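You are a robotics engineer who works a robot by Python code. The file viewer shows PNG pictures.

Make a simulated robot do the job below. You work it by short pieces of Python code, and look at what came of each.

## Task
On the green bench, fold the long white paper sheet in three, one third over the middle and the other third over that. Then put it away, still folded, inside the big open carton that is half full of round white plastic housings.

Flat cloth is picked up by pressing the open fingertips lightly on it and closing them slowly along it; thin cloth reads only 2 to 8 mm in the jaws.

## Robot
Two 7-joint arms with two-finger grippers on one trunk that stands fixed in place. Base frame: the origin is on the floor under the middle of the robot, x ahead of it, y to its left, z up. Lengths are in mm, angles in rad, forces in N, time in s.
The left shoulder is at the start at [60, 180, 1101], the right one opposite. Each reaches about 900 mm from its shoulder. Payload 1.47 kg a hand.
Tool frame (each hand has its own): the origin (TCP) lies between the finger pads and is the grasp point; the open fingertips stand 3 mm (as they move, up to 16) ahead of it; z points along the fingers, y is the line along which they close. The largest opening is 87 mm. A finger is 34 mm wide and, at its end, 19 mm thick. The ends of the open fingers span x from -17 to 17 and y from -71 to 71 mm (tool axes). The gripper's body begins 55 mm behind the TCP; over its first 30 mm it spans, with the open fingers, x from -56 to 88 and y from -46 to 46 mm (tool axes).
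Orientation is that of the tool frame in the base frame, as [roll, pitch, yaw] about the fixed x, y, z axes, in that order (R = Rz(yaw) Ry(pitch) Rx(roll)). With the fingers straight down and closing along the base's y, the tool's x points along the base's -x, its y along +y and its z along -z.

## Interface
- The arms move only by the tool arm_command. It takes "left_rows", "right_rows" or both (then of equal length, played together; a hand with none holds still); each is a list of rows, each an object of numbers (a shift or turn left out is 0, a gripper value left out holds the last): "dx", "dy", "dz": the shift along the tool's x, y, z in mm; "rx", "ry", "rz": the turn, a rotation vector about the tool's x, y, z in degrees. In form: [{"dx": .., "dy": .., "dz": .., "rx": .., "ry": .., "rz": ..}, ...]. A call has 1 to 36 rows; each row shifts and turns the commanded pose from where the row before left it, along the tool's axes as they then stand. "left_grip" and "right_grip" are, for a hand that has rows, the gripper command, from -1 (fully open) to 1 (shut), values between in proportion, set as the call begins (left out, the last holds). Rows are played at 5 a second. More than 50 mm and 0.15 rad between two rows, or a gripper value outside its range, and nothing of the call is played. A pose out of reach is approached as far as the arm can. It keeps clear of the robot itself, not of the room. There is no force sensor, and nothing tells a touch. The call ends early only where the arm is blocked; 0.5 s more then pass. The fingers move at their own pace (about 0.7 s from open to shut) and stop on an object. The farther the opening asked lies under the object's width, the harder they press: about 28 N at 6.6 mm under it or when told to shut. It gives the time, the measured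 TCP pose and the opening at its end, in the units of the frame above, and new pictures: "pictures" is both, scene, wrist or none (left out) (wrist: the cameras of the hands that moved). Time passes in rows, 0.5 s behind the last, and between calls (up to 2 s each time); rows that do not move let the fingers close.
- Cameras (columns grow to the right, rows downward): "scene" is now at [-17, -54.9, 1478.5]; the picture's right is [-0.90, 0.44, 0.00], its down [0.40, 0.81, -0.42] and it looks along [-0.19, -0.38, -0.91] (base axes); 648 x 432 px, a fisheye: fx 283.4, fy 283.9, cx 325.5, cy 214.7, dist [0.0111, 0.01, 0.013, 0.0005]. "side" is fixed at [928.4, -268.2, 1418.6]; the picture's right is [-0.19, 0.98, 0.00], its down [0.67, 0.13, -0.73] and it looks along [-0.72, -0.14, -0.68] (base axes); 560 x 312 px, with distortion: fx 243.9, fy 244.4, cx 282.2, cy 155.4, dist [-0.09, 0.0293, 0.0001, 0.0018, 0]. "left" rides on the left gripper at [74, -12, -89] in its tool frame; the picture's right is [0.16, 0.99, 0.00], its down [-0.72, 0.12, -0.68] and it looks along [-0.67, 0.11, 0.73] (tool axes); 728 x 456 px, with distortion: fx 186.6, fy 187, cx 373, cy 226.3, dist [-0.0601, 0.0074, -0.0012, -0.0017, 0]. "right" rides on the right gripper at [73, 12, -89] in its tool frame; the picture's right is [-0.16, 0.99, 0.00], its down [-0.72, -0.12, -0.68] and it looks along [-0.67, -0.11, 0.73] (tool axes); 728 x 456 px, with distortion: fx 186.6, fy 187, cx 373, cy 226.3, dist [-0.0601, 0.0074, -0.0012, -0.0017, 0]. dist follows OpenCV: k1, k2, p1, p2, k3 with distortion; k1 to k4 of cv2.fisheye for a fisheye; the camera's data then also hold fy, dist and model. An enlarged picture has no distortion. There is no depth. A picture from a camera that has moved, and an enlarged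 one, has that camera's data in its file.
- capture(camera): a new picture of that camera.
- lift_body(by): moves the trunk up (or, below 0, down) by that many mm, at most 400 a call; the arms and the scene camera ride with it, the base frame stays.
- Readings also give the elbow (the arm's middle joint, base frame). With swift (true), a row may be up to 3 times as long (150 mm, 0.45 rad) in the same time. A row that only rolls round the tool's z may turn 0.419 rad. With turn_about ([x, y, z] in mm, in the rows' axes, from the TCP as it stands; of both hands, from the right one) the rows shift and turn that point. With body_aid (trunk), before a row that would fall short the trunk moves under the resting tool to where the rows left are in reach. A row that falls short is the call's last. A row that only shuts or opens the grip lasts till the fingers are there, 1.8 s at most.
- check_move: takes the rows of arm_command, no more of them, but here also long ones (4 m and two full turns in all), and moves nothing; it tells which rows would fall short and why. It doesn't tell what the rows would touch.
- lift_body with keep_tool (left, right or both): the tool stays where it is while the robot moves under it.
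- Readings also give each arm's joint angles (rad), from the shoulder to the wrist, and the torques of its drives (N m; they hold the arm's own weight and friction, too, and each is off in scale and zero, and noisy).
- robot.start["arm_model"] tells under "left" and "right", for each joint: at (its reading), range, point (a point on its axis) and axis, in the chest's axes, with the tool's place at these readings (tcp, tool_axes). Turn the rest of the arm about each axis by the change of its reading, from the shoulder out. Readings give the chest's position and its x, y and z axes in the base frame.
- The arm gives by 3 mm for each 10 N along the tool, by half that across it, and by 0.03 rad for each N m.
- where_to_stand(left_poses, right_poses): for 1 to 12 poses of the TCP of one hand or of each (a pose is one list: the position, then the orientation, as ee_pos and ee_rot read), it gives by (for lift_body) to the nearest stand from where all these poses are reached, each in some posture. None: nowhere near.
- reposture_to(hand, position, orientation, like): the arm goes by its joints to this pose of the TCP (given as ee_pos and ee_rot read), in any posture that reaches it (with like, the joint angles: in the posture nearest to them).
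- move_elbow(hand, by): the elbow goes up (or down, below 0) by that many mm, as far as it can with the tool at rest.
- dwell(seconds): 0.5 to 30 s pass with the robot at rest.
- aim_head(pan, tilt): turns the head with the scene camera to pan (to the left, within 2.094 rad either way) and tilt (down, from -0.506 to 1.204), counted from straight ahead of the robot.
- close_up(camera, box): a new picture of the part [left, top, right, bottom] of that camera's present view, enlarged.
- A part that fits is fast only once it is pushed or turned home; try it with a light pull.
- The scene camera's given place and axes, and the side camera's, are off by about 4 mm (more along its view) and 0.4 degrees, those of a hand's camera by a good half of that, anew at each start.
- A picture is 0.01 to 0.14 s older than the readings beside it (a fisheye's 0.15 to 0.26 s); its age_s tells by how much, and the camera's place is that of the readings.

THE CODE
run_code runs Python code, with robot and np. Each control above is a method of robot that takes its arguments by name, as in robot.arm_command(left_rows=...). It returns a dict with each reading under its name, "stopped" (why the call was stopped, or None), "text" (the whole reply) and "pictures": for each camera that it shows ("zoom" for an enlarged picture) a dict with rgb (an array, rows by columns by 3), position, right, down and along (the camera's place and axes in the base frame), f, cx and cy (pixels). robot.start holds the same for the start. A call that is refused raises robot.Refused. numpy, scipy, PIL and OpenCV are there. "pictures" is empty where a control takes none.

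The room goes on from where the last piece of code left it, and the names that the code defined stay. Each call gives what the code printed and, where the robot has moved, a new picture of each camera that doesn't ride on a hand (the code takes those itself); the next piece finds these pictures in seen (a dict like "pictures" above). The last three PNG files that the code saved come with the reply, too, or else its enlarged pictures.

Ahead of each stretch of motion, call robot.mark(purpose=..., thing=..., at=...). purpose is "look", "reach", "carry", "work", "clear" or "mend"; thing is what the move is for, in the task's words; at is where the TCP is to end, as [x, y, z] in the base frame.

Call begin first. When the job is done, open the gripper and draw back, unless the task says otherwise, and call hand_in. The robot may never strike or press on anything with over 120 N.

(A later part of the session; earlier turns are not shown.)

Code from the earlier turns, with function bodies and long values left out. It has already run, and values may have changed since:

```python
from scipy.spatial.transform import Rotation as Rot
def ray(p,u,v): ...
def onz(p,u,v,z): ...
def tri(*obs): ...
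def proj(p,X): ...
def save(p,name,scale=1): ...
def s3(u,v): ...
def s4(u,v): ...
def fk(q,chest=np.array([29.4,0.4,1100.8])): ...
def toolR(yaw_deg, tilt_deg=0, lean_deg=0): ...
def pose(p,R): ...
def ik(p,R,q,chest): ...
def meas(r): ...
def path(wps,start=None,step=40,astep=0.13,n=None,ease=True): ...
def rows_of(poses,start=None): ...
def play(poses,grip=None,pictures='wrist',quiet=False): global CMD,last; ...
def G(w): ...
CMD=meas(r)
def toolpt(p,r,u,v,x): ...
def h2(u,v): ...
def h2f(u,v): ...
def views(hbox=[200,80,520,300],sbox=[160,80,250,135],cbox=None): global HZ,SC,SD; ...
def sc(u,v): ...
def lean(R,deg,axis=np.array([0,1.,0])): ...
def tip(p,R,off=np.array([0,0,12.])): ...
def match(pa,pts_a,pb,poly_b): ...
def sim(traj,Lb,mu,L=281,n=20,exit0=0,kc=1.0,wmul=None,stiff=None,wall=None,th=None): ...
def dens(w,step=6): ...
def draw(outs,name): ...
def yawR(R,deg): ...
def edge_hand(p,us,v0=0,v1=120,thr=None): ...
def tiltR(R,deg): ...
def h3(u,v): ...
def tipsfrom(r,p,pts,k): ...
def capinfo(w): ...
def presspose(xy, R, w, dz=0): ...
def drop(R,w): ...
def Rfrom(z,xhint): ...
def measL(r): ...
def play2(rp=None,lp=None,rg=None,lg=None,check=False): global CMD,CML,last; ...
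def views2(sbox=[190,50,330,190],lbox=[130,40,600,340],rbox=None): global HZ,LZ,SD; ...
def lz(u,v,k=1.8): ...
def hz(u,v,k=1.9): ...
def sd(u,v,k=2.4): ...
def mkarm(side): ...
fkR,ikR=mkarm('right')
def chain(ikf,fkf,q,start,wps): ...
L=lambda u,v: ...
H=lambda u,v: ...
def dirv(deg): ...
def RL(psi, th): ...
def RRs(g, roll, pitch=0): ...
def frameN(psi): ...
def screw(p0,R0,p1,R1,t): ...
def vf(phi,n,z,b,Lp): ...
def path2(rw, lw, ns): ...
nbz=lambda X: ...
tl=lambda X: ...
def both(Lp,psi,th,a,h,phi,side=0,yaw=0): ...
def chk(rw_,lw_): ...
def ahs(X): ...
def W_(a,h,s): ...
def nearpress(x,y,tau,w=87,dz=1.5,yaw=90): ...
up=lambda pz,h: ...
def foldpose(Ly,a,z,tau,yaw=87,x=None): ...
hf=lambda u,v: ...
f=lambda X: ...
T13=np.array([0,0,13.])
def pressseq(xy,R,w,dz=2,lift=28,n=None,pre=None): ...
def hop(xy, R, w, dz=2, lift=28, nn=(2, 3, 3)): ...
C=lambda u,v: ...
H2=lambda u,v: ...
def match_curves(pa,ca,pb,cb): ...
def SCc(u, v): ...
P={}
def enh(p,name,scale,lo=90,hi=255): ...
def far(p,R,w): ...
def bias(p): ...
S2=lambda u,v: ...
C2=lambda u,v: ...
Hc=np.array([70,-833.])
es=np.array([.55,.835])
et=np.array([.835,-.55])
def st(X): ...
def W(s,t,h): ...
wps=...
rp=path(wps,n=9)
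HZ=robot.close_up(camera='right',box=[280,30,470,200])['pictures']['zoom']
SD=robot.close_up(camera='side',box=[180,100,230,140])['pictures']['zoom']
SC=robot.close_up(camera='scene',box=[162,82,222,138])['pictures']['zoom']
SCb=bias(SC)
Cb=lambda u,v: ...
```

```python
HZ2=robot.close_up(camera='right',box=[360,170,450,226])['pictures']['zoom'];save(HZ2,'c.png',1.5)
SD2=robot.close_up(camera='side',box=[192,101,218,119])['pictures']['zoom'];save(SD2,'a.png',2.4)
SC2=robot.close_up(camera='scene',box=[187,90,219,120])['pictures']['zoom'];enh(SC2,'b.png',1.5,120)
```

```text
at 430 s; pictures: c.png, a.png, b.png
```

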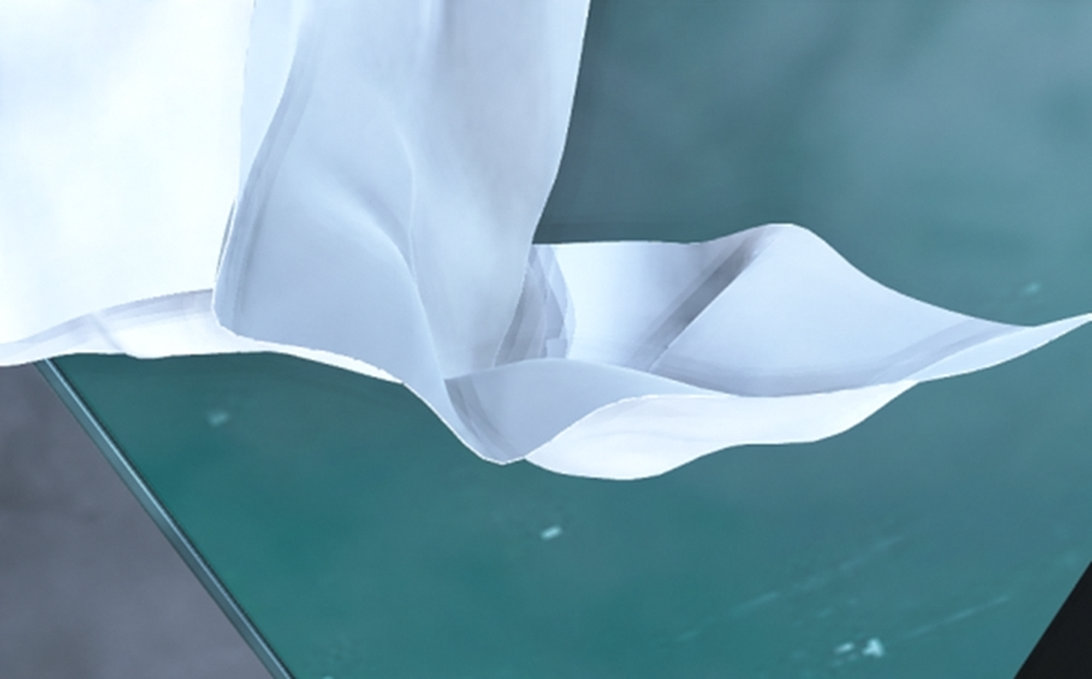

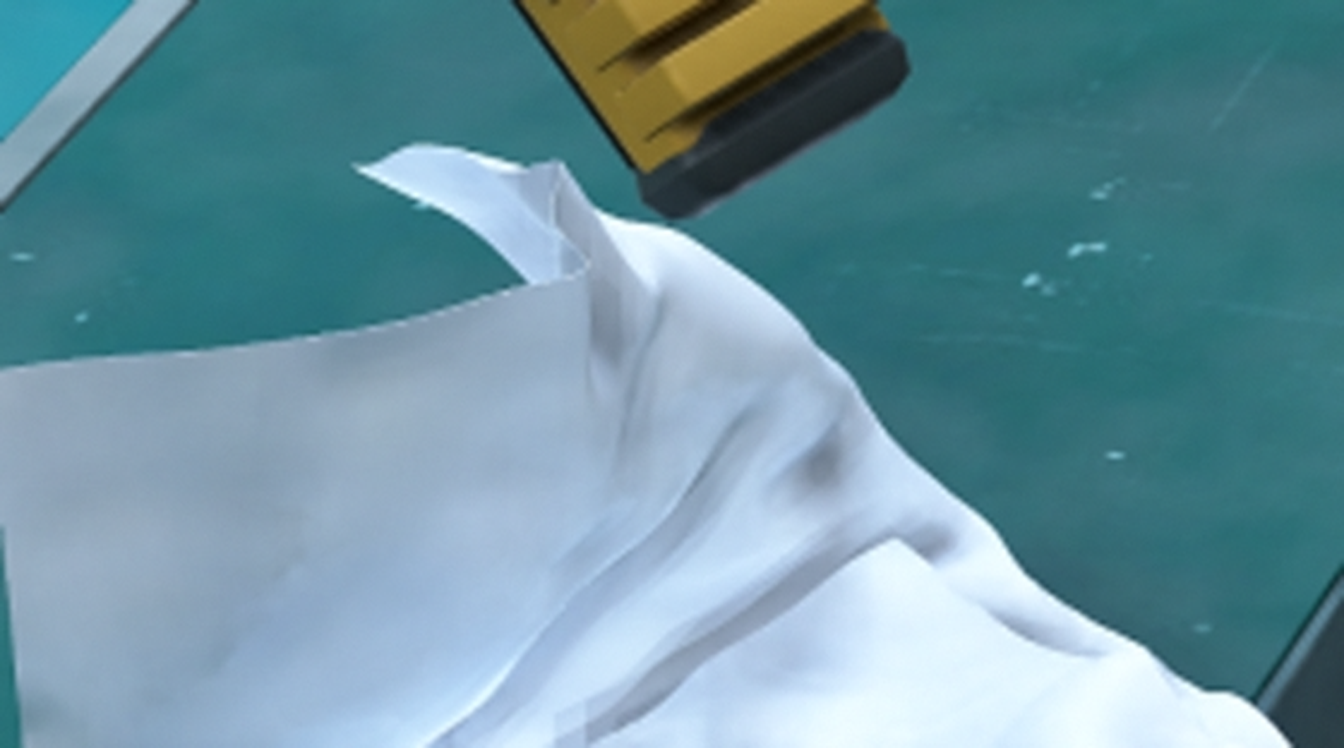

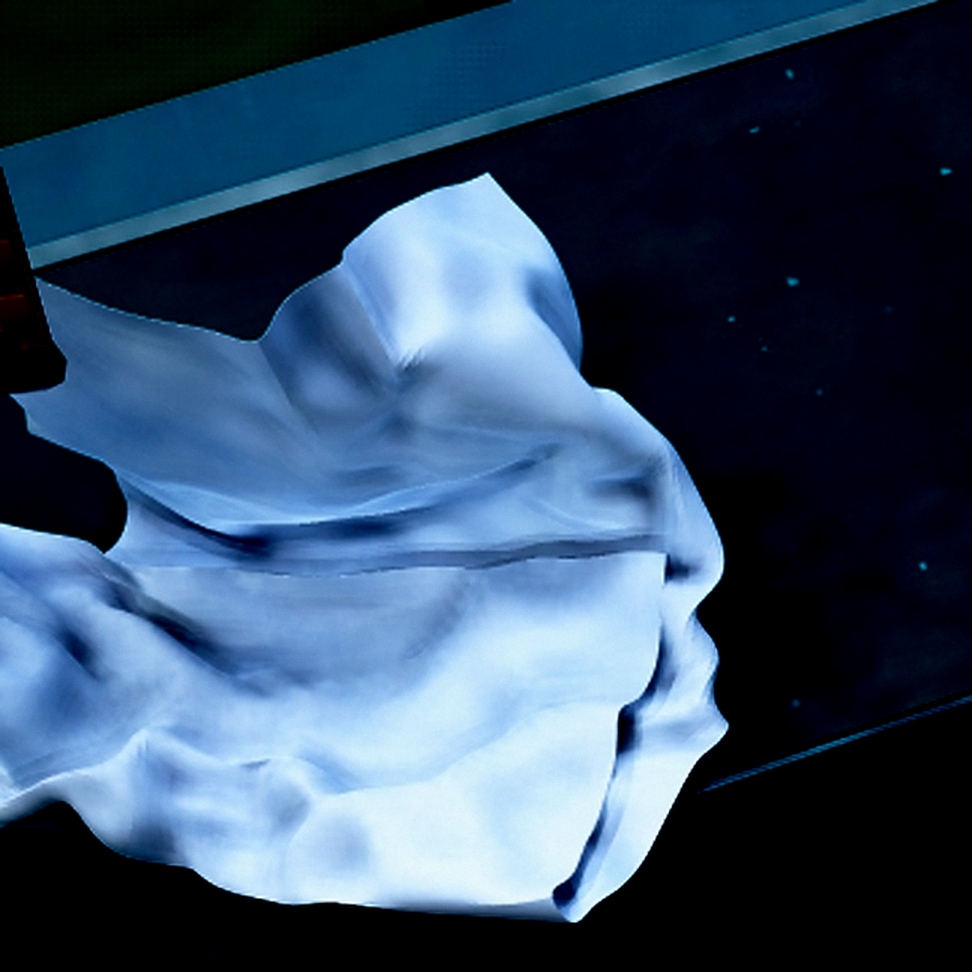

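```python
H2=lambda u,v:(HZ2,u/1.5,v/1.5);S2=lambda u,v:(SD2,u/2.4,v/2.4);C2=lambda u,v:(bias(SC2),u/1.5,v/1.5)
print('K1',st(tri(H2(215,315),C2(260,340))[0]),st(tri(H2(215,315),S2(587,268))[0]))
print('K2',st(tri(H2(500,463),C2(343,260))[0]),st(tri(H2(500,463),S2(557,160))[0]))
print('end')
for X,e in match_curves(H2,[(290,350),(400,382),(500,463),(560,440),(620,400),(740,397),(830,392),(915,382),(1020,355),(1090,318)],C2,[(260,340),(290,293),(343,260),(385,212),(440,186),(487,173)]): print(st(X),e)
print('side (hand+side)')
for X,e in match_curves(H2,[(1020,325),(900,295),(785,223),(700,243),(600,243)],S2,[(355,166),(420,200),(480,235),(530,285)]): print(st(X),e)
print('side (hand+scene)')
for X,e in match_curves(H2,[(1020,325),(900,295),(785,223),(700,243),(600,243)],C2,[(487,173),(540,230),(570,290),(582,370),(598,388),(630,402),(665,440)]): print(st(X),e)
print('bulge',st(tri(H2(630,479),C2(415,355))[0]),tri(H2(630,479),C2(415,355))[1], st(tri(S2(660,285),C2(410,362))[0]))
print(HZ2['position'],st(np.array(HZ2['position'])))
```

```text
K1 (25, -14, 95) (25, -18, 90)
K2 (3, -25, 97) (2, -30, 91)
end
(20, -15, 96) [0.0, 0.0]
(12, -17, 97) [0.0, 0.0]
(3, -24, 98) [0.0, 0.0]
(-1, -23, 96) [0.0, 0.0]
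(-6, -21, 93) [0.1, 0.1]
(-16, -21, 91) [0.0, 0.0]
(-23, -22, 90) [0.0, 0.0]
(-31, -23, 86) [0.0, 0.0]
(-41, -23, 82) [0.0, 0.0]
(-48, -22, 78) [0.0, 0.0]
side (hand+side)
(-46, -28, 70) [0.0, 0.0]
(-29, -17, 84) [0.2, 0.2]
(-16, -9, 90) [2.4, 2.4]
(-9, -7, 95) [1.4, 1.4]
(0, -4, 100) [1.0, 1.0]
side (hand+scene)
(-51, -35, 59) [0.0, 0.0]
(-43, -39, 49) [0.1, 0.1]
(-40, -47, 22) [0.0, 0.0]
(-33, -51, 23) [2.2, 2.2]
(-25, -53, 26) [6.2, 6.2]
bulge (-5, -33, 79) [8.6, 8.6] (12, -34, 78)
[ 154.1 -848.   983.5] (34, 78, 233)
at 430 s; pictures: none, as the robot has not moved
```

```python
yawt=np.degrees(np.arctan2(et[1],et[0]));print(yawt)
Rw0=toolR(yawt-8,0,-2);Rw1=toolR(yawt,0,-10);Rw2=toolR(yawt,0,-17)
wa=[tip(W(-5,0,135),toolR(-75,0,0),T13),tip(W(-28,-27,122),Rw0,T13)]
wb=[tip(W(-28,-33,85),Rw1,T13),tip(W(-28,-43,46),Rw2,T13)]
rp=path(wa+wb,n=17)
print(Rw2[:,2],wb[-1][0], max(np.linalg.norm([r_['rx'],r_['ry'],r_['rz']]) for r_ in rows_of(rp)))
for p_,R_ in rp: print(st(p_+R_@T13),end=' ')
play2(rp,check=True)
```

```text
-33.37220238481376
[-0.24416395  0.16082655 -0.95630476] [  21.86913133 -834.82074519  808.93196183] 5.593314055034428
(29, 4, 131) (23, 5, 133) (16, 6, 134) (10, 5, 135) (4, 4, 135) (0, 3, 135) (-5, 0, 135) (-8, -3, 135) (-13, -8, 134) (-18, -14, 132) (-22, -19, 130) (-25, -23, 127) (-28, -27, 123) (-28, -29, 111) (-28, -32, 89) (-28, -39, 62) (-28, -43, 46) every row is in reach
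at 430 s; pictures: scene, side
```

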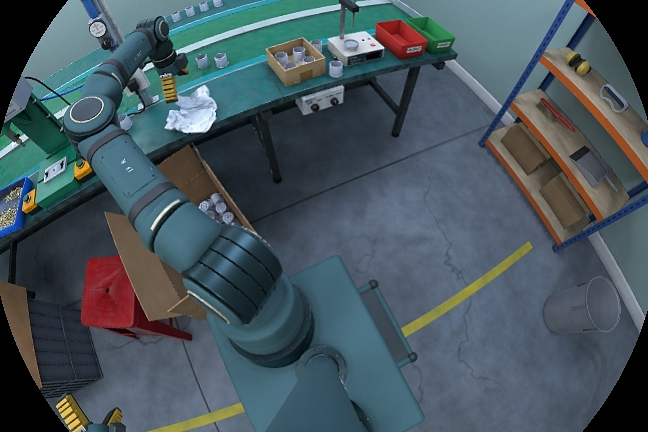

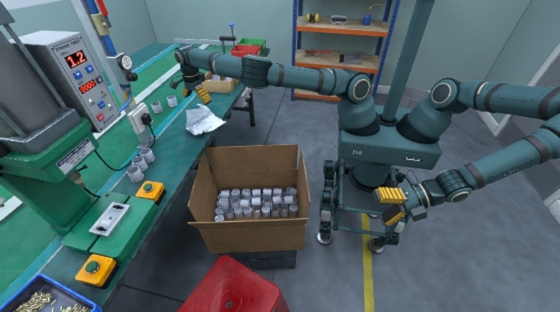

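```python
robot.mark(purpose='mend',thing='stiff corner of the paper sheet',at=[float(v) for v in wb[-1][0]])
rp=path(wa+wb[:1],n=13)
print(max(np.linalg.norm([r_['rx'],r_['ry'],r_['rz']]) for r_ in rows_of(rp)))
r=play2(rp,rg=G(50))
views2([175,85,235,140],[200,0,480,200],[250,100,500,330])
SC=robot.close_up(camera='scene',box=[162,75,225,138])['pictures']['zoom'];save(SC,'b.png',1.5)
```

```text
6.8328850666370915
right t 433.5 [  28.8 -842.4  849.5] err [-0.1 -2.9  1.2] [0.2 0.  0.2] w 51.5 q [1.213, 1.075, -1.391, 0.703, 1.061, 1.552, 0.237] elbow [139.5, -535.1, 1043.9]
left t 433.5 [501.1 -83.1 864.7] err [ 1.1 -3.1 -5.3] [-0.3 -0.2  0.2] w 86.7 q [0.389, 0.929, 0.674, 2.114, -1.285, -0.241, 1.501] elbow [354.8, 338.8, 1146.0]
at 433 s; pictures: scene, side, a.png, c.png, b.png
```

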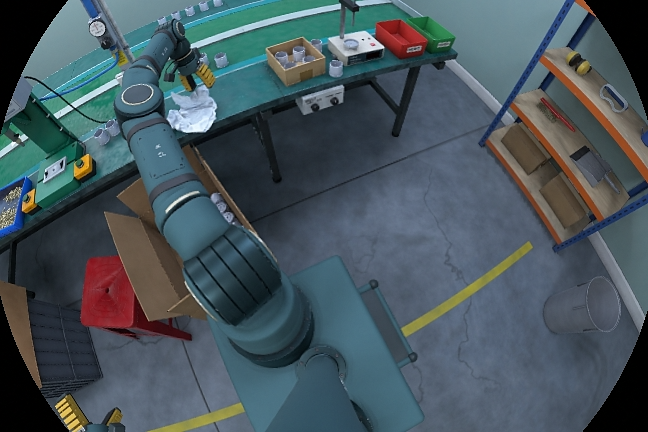

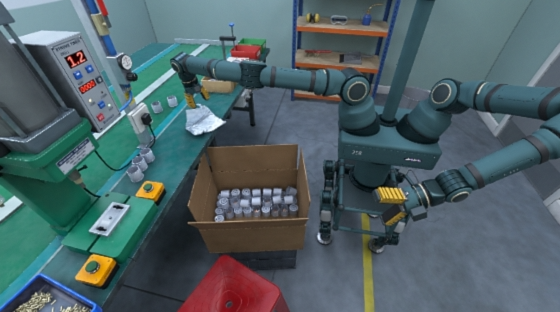

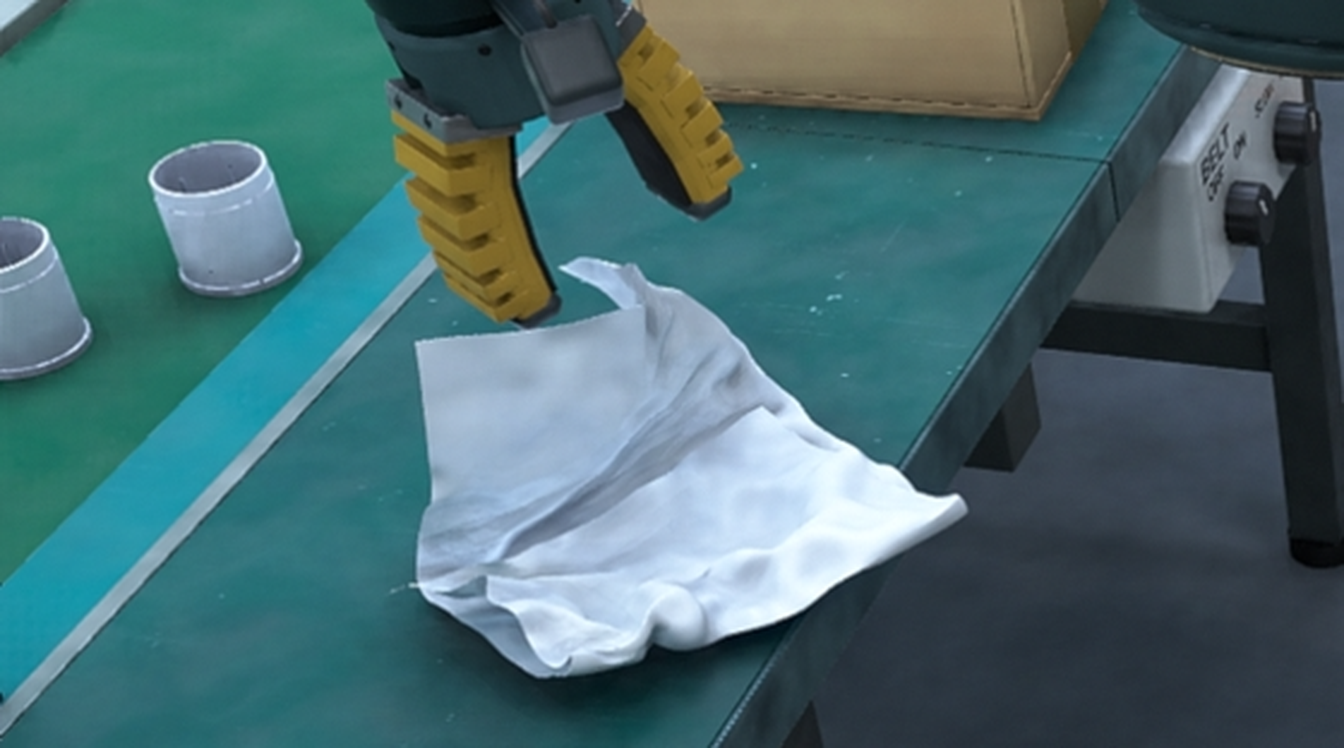

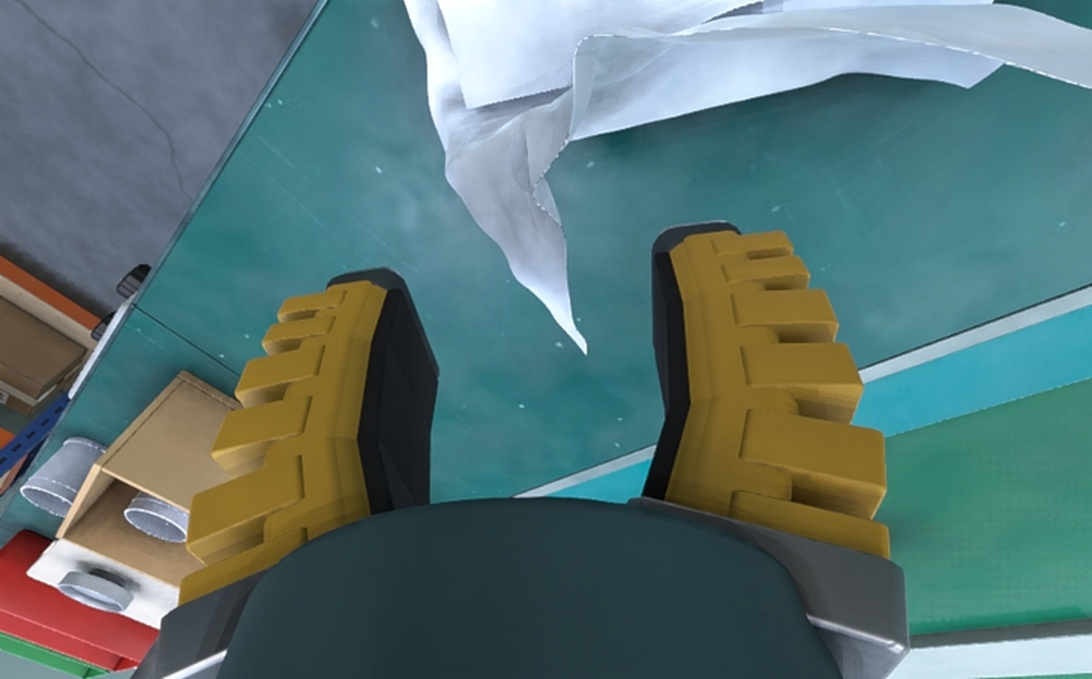

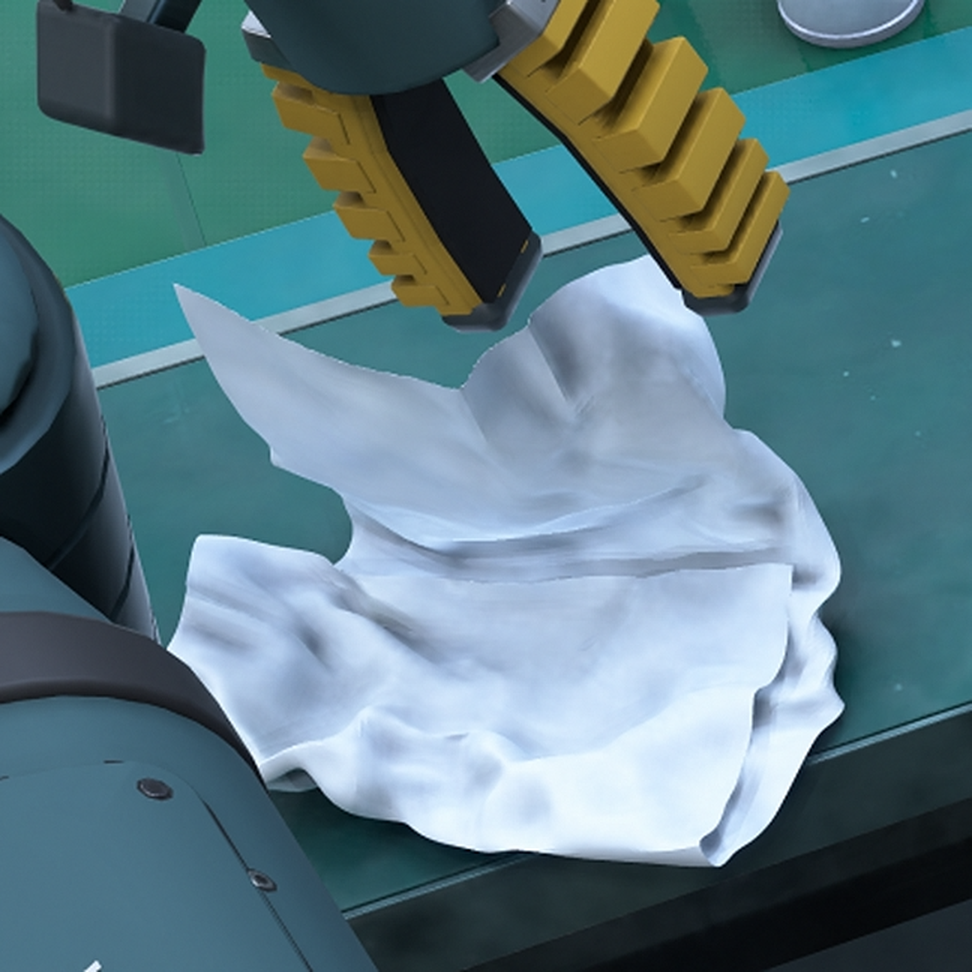

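```python
pf,Rf=wb[-1]
for nm,obs in dict(A1=(H(585,353),sd(558,268)),K2=(H(533,192),sd(635,263)),K1=(H(580,40),sd(645,307))).items():
    X,e=tri(*obs);print(nm,st(X),e,(Rf.T@(X-pf)).round())
for X,e in match_curves(H,[(565,335),(540,300),(513,270),(500,245),(470,210),(446,172),(440,130)],H2,[(1105,310),(1020,325),(900,295),(785,223),(700,243),(535,243)]): print(st(X),e,(Rf.T@(X-pf)).round())
for X,e in match_curves(H,[(565,335),(540,300),(513,270),(500,245),(470,210),(446,172),(440,130)],C2,[(487,173),(540,230),(570,290),(582,370),(598,388),(630,402),(665,440),(700,500),(722,560)]): print(st(X),e,(Rf.T@(X-pf)).round())
```

```text
A1 (-63, -29, 64) [2.5, 2.5] [-35.   8.  -9.]
K2 (1, -30, 91) [1.6, 1.6] [ 29.  -0. -34.]
K1 (24, -18, 89) [1.5, 1.5] [ 52.  11. -35.]
(-59, -33, 61) [1.2, 1.2] [-31.   5.  -4.]
(-58, -44, 45) [0.0, 0.0] [-30.  -1.  14.]
(-64, -61, 16) [0.0, 0.0] [-36.  -8.  47.]
(-64, -71, -3) [0.0, 0.0] [-36. -12.  68.]
(-81, -109, -74) [0.1, 0.1] [-53. -28. 147.]
(-78, -139, -124) [0.0, 0.0] [-50. -42. 204.]
(-45, -123, -96) [0.1, 0.1] [-17. -35. 172.]
(-52, -31, 71) [0.0, 0.0] [-24.   4. -15.]
(-45, -39, 63) [0.0, 0.0] [-17.  -1.  -4.]
(-36, -46, 61) [0.1, 0.1] [-8. -7. -1.]
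(-28, -48, 60) [0.0, 0.0] [-0. -9.  1.]
(-17, -54, 61) [0.0, 0.0] [ 11. -15.   2.]
(-14, -67, 40) [0.0, 0.0] [ 14. -21.  25.]
(-8, -72, 24) [0.0, 0.0] [ 20. -21.  42.]
at 433 s; pictures: none, as the robot has not moved
```

```python
pf2=tip(W(-26,-44,46),Rw2,T13)
robot.mark(purpose='mend',thing='stiff corner of the paper sheet',at=[float(v) for v in pf2[0]])
r=play2(path([pf2],n=4))
r=play2([pf2],rg=1)
views2([175,85,235,140],[200,0,480,200],[200,40,520,330])
SC=robot.close_up(camera='scene',box=[162,75,225,138])['pictures']['zoom'];save(SC,'b.png',1.5)
```

```text
right t 434.6 [  21.3 -833.8  810.2] err [-0.8 -1.2  1.3] [0.1 0.2 0.2] w 51.5 q [1.218, 1.154, -1.403, 0.67, 0.998, 1.545, 0.279] elbow [140.1, -537.3, 1018.2]
left t 434.6 [501.  -83.3 864.8] err [ 1.  -3.3 -5.2] [-0.3 -0.2  0.2] w 86.7 q [0.389, 0.929, 0.675, 2.114, -1.285, -0.241, 1.501] elbow [354.8, 338.8, 1146.0]
right t 435.6 [  21.2 -833.6  810.4] err [-0.9 -1.   1.5] [0.1 0.2 0.2] w 0.0 q [1.218, 1.154, -1.403, 0.67, 0.998, 1.545, 0.279] elbow [140.1, -537.3, 1018.2]
left t 435.6 [501.  -83.2 864.7] err [ 1.  -3.2 -5.3] [-0.3 -0.2  0.2] w 86.7 q [0.389, 0.929, 0.675, 2.114, -1.285, -0.241, 1.501] elbow [354.8, 338.8, 1146.0]
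at 438 s; pictures: scene, side, a.png, c.png, b.png
```

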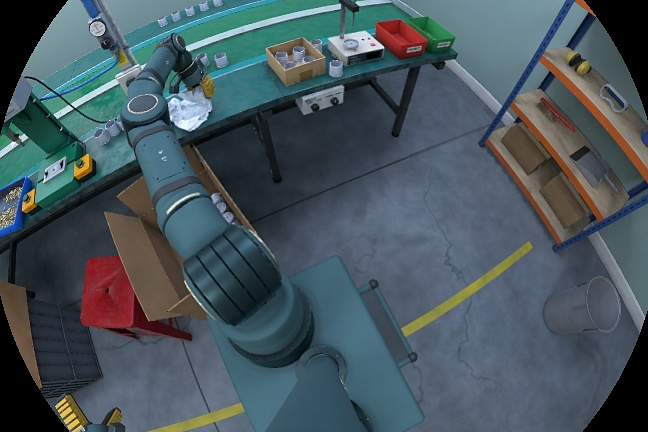

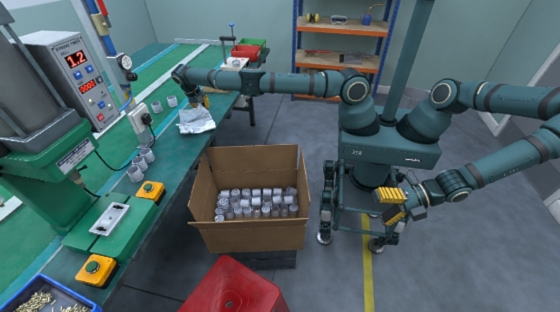

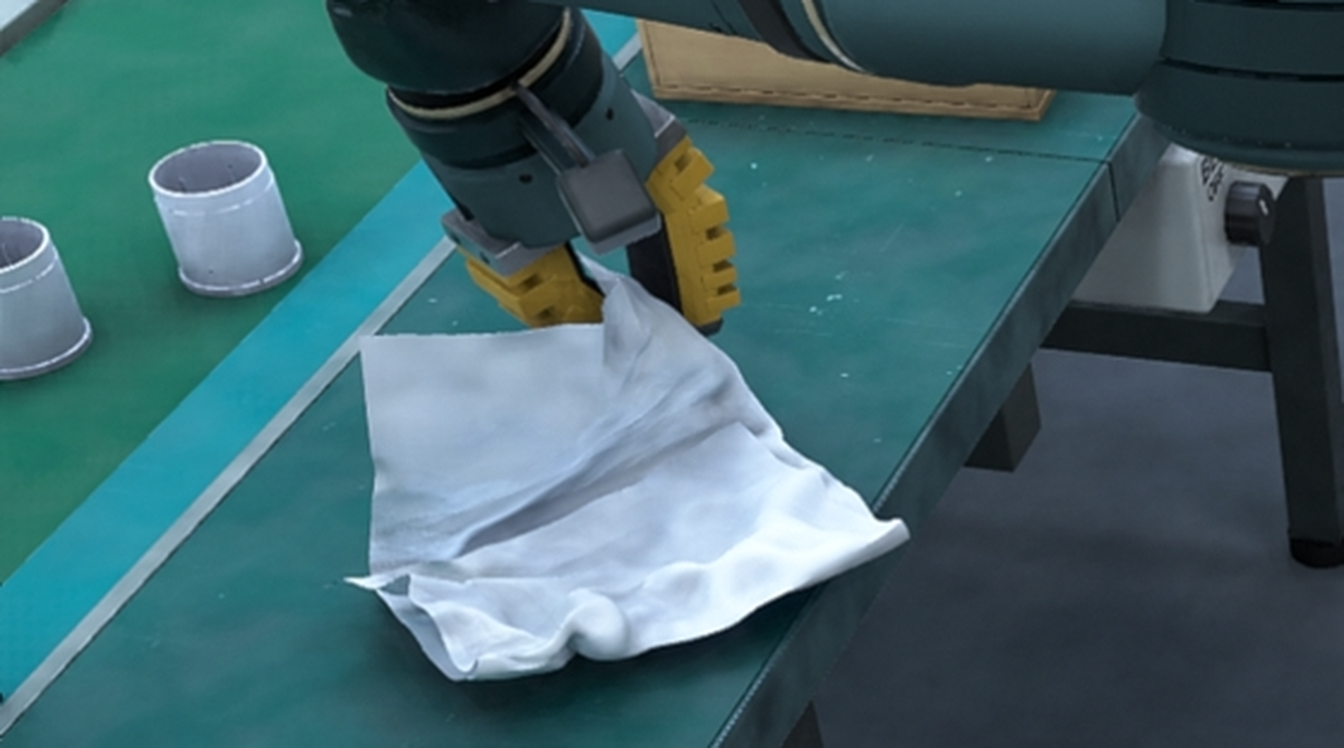

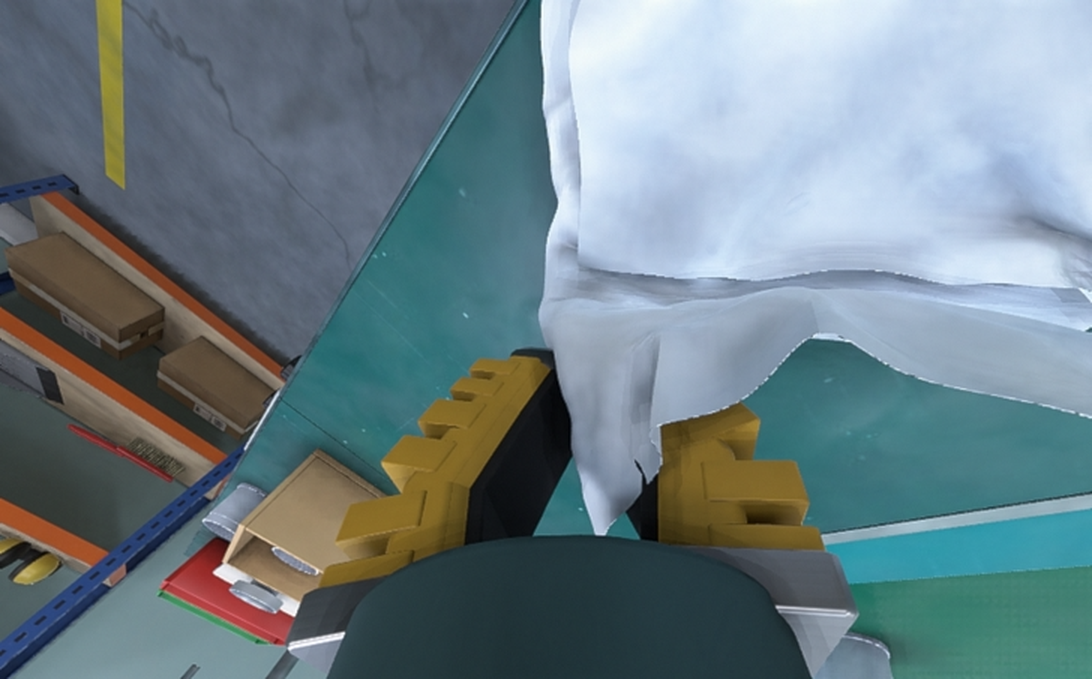

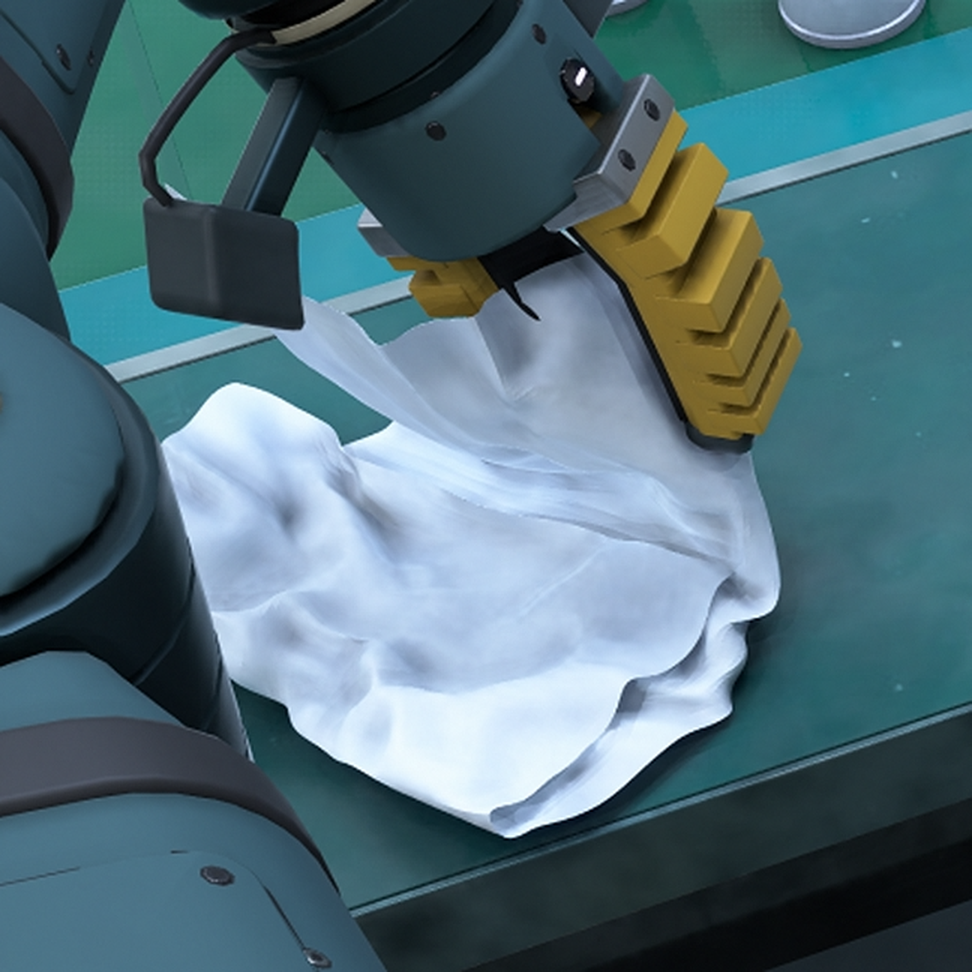

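```python
HZ2=robot.close_up(camera='right',box=[250,0,700,300])['pictures']['zoom'];save(HZ2,'c.png',1.5)
SCb=bias(SC);p,R=meas(last)
for nm,obs in dict(foot_mx=(sd(908,535),Cb(512,836)),NF=(sd(742,422),Cb(730,575),H(579,265)),e1=(sd(780,437),Cb(778,600)),K1=(sd(603,322),H(815,335))).items():
    P[nm]=tri(*obs);print(nm,P[nm],(R.T@(P[nm][0]-p)).round())
print('foot_px',[onz(*sd(470,675),z).round() for z in (765,775,785)])
```

```text
foot_mx (array([ 107.2, -704.7,  792.4]), [5.7, 5.7]) [155.   7.  17.]
NF (array([  32.2, -803. ,  771.4]), [5.7, 2.1, 4.5]) [32.  4. 39.]
e1 (array([  25.4, -789.3,  766.1]), [4.5, 4.5]) [39. -7. 48.]
K1 (array([  86.8, -812.8,  847.3]), [6.7, 6.7]) [ 53.  31. -48.]
foot_px [array([ 180., -829.,  765.]), array([ 192., -821.,  775.]), array([ 203., -812.,  785.])]
at 440 s; pictures: c.png
```

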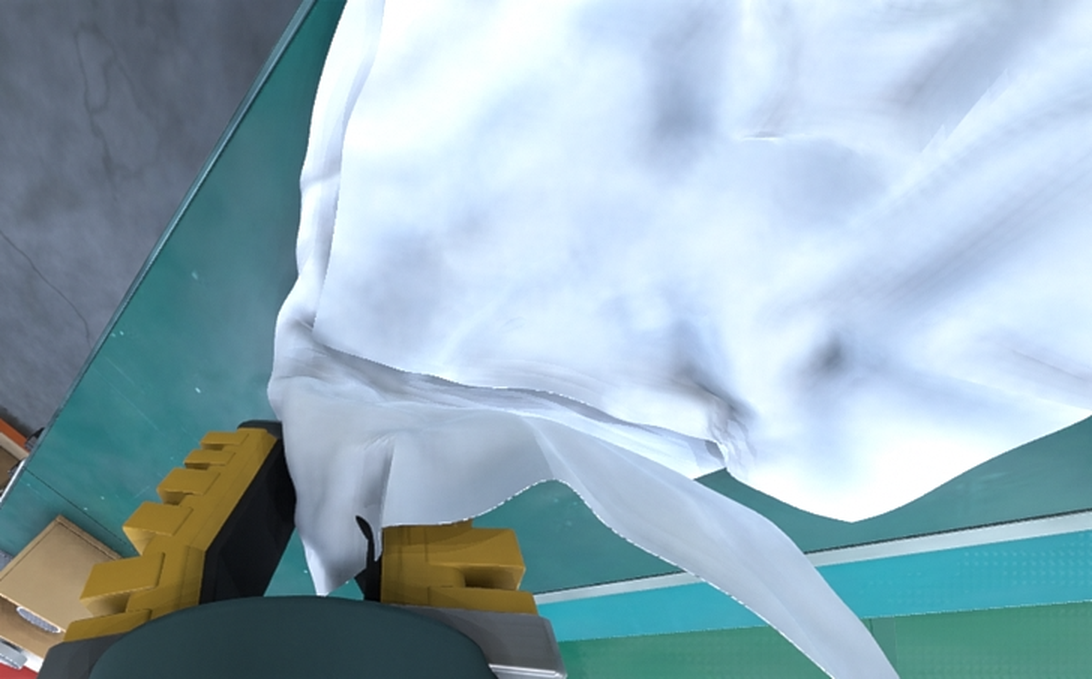

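```python
Rc=CMD[1]
def Rmid(a,b): return Rot.from_euler('x',-60*b,degrees=True).as_matrix()@Rot.from_euler('z',48*a,degrees=True).as_matrix()@Rc
wps=[tip([24,-825,850],Rmid(.2,.15),T13),tip([32,-820,905],Rmid(.6,.5),T13),tip([40,-820,922],Rmid(1,1),T13)]
print(wps[-1][1].round(2))
rp=path(wps,n=15)
print(max(np.linalg.norm([r_['rx'],r_['ry'],r_['rz']]) for r_ in rows_of(rp)))
q=np.array(last['right_joint angles'])
for P_,R_ in rp[::2]:
    q,e=ikR(P_,R_,q);print(q.round(2),round(e,1),(P_+R_@[143,5,25]).round(),(P_+R_@[105,140,-6]).round())
play2(rp,check=True)
```

```text
[[-0.25  0.93 -0.28]
 [ 0.48 -0.13 -0.87]
 [-0.84 -0.36 -0.41]]
5.5022766825605425
[ 1.15  1.12 -1.42  0.79  0.99  1.48  0.21] 0.0 [  96. -708.  792.] [ 194. -813.  786.]
[ 0.96  1.03 -1.49  1.08  0.99  1.28 -0.02] 0.0 [  82. -698.  817.] [ 194. -788.  822.]
[ 0.81  0.97 -1.55  1.29  1.02  1.07 -0.2 ] 0.0 [  68. -695.  825.] [ 190. -770.  836.]
[ 0.69  0.91 -1.57  1.47  1.09  0.85 -0.39] 0.0 [  53. -699.  826.] [ 184. -756.  841.]
[ 0.59  0.85 -1.55  1.62  1.21  0.59 -0.63] 0.0 [  39. -709.  817.] [ 176. -751.  832.]
[ 0.52  0.83 -1.54  1.75  1.6   0.38 -1.06] 0.0 [  26. -725.  807.] [ 166. -754.  817.]
[ 0.5   1.11 -1.73  1.86  2.19  0.57 -1.42] 0.0 [  14. -745.  800.] [ 156. -762.  803.]
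[ 0.52  1.28 -1.81  1.92  2.48  0.67 -1.55] 0.0 [   5. -762.  795.] [ 148. -771.  792.]
every row is in reach
at 442 s; pictures: scene, side
```

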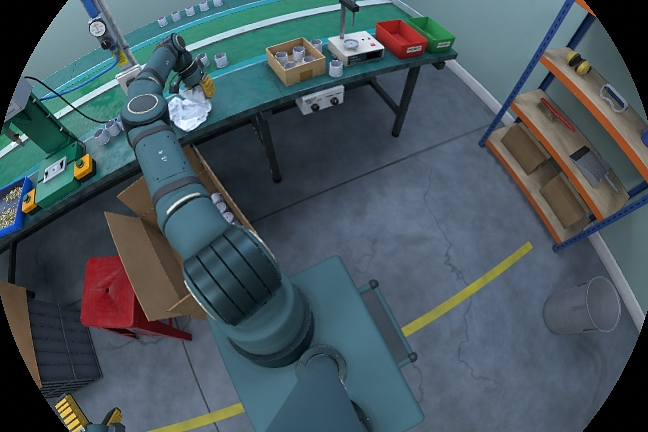

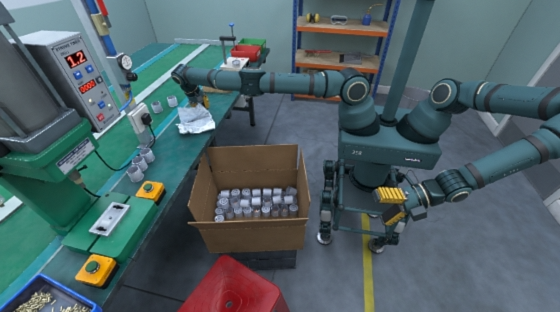

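```python
wps=[tip([27,-825,850],Rmid(.2,.15),T13),tip([43,-820,905],Rmid(.6,.5),T13),tip([60,-820,922],Rmid(1,1),T13)]
robot.mark(purpose='mend',thing='paper sheet, second fold',at=[float(v) for v in wps[-1][0]])
r=play2(path(wps,n=14))
views2([165,75,245,145],[200,0,480,200],[150,0,650,330])
SC=robot.close_up(camera='scene',box=[150,55,240,145])['pictures']['zoom'];save(SC,'b.png',1.5)
```

```text
right t 445.7 [  63.4 -810.5  927.2] err [-0.3 -1.7 -0.2] [0.3 0.4 0.2] w 0.0 q [0.466, 1.192, -1.747, 1.902, 2.496, 0.565, -1.656] elbow [341.5, -402.8, 1070.0]
left t 445.7 [501.1 -83.1 864.7] err [ 1.1 -3.1 -5.3] [-0.3 -0.2  0.2] w 86.7 q [0.387, 0.93, 0.67, 2.114, -1.281, -0.244, 1.494] elbow [359.4, 338.6, 1148.3]
at 448 s; pictures: scene, side, a.png, c.png, b.png
```

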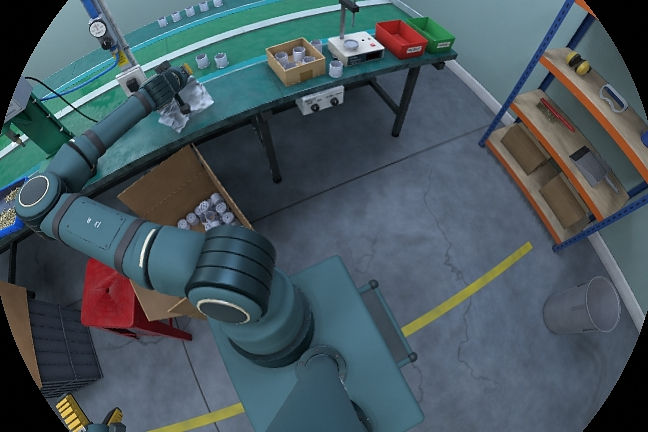

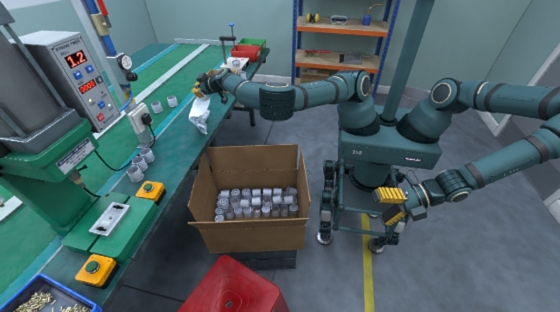

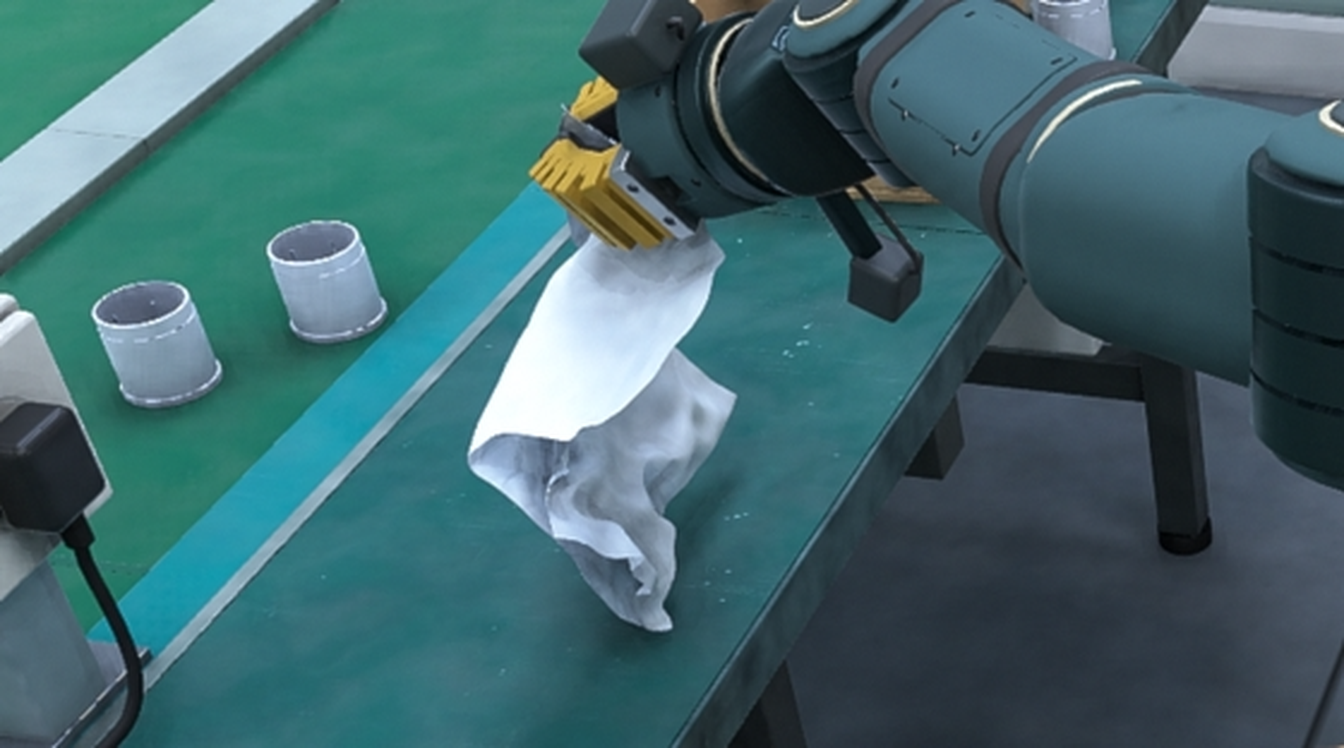

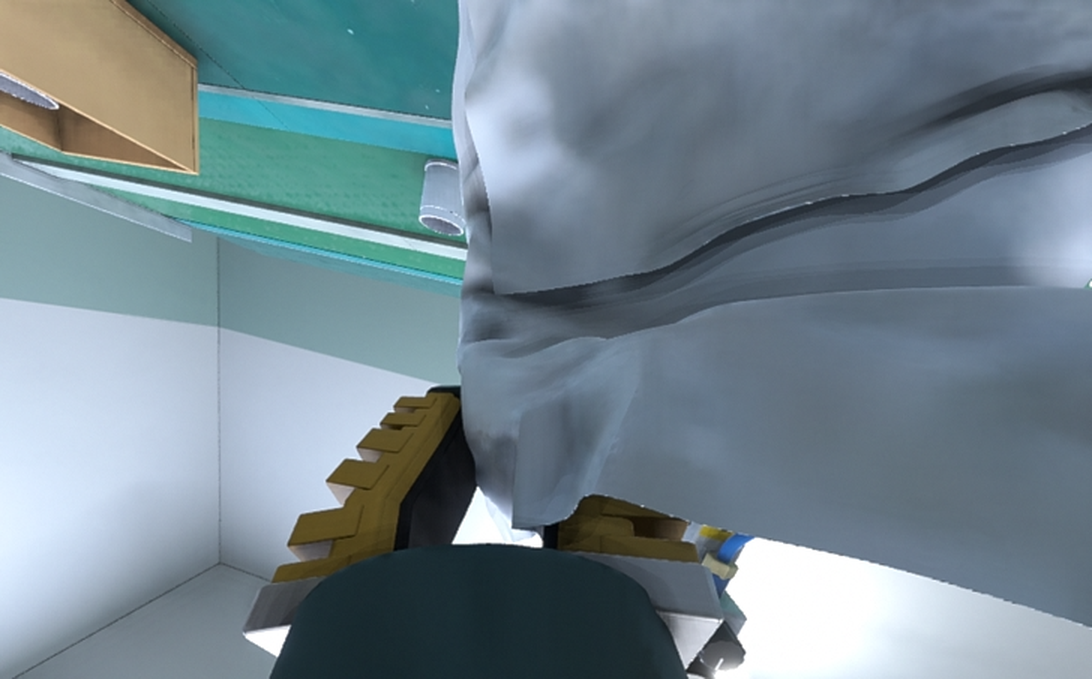

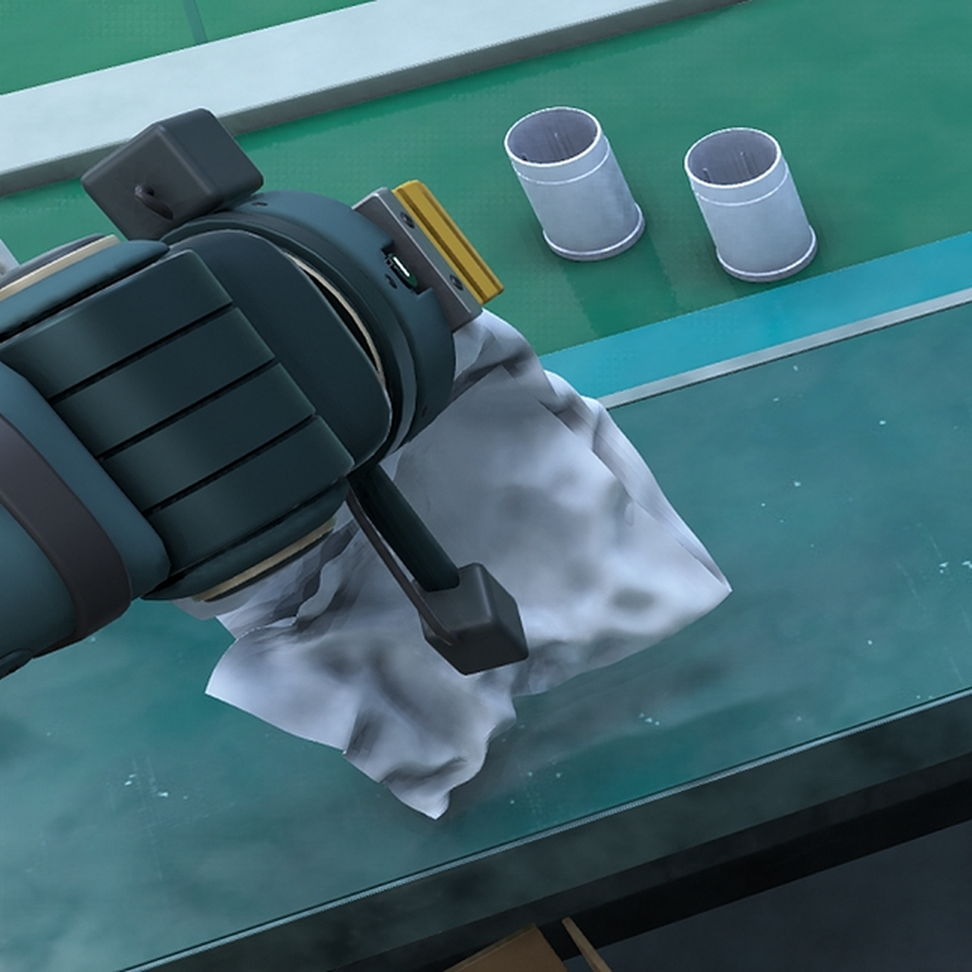

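```python
SCb=bias(SC);p,R=meas(last)
for nm,obs in dict(foot_px=(sd(668,628),Cb(438,819)),foot_mx=(sd(736,396),Cb(731,590)),NB=(sd(552,538),Cb(206,692))).items():
    P[nm]=tri(*obs);print(nm,P[nm],(R.T@(P[nm][0]-p)).round())
X,e=tri(Cb(540,398),H(494,293));print('NF',X,e)
HZ2=robot.close_up(camera='right',box=[330,0,728,400])['pictures']['zoom'];save(HZ2,'c.png',1.5)
SD2=robot.close_up(camera='side',box=[180,90,225,140])['pictures']['zoom'];save(SD2,'a.png',2.4)
```

```text
foot_px (array([ 149.8, -777.2,  753.9]), [1.4, 1.4]) [138. 138.  19.]
foot_mx (array([   8.4, -804.3,  783.3]), [3.6, 3.6]) [137.   0.  70.]
NB (array([ 192.9, -788.7,  829. ]), [2.1, 2.1]) [ 59. 152. -14.]
NF [  45.6 -824.4  875.3] [6.6, 6.6]
at 451 s; pictures: c.png, a.png
```

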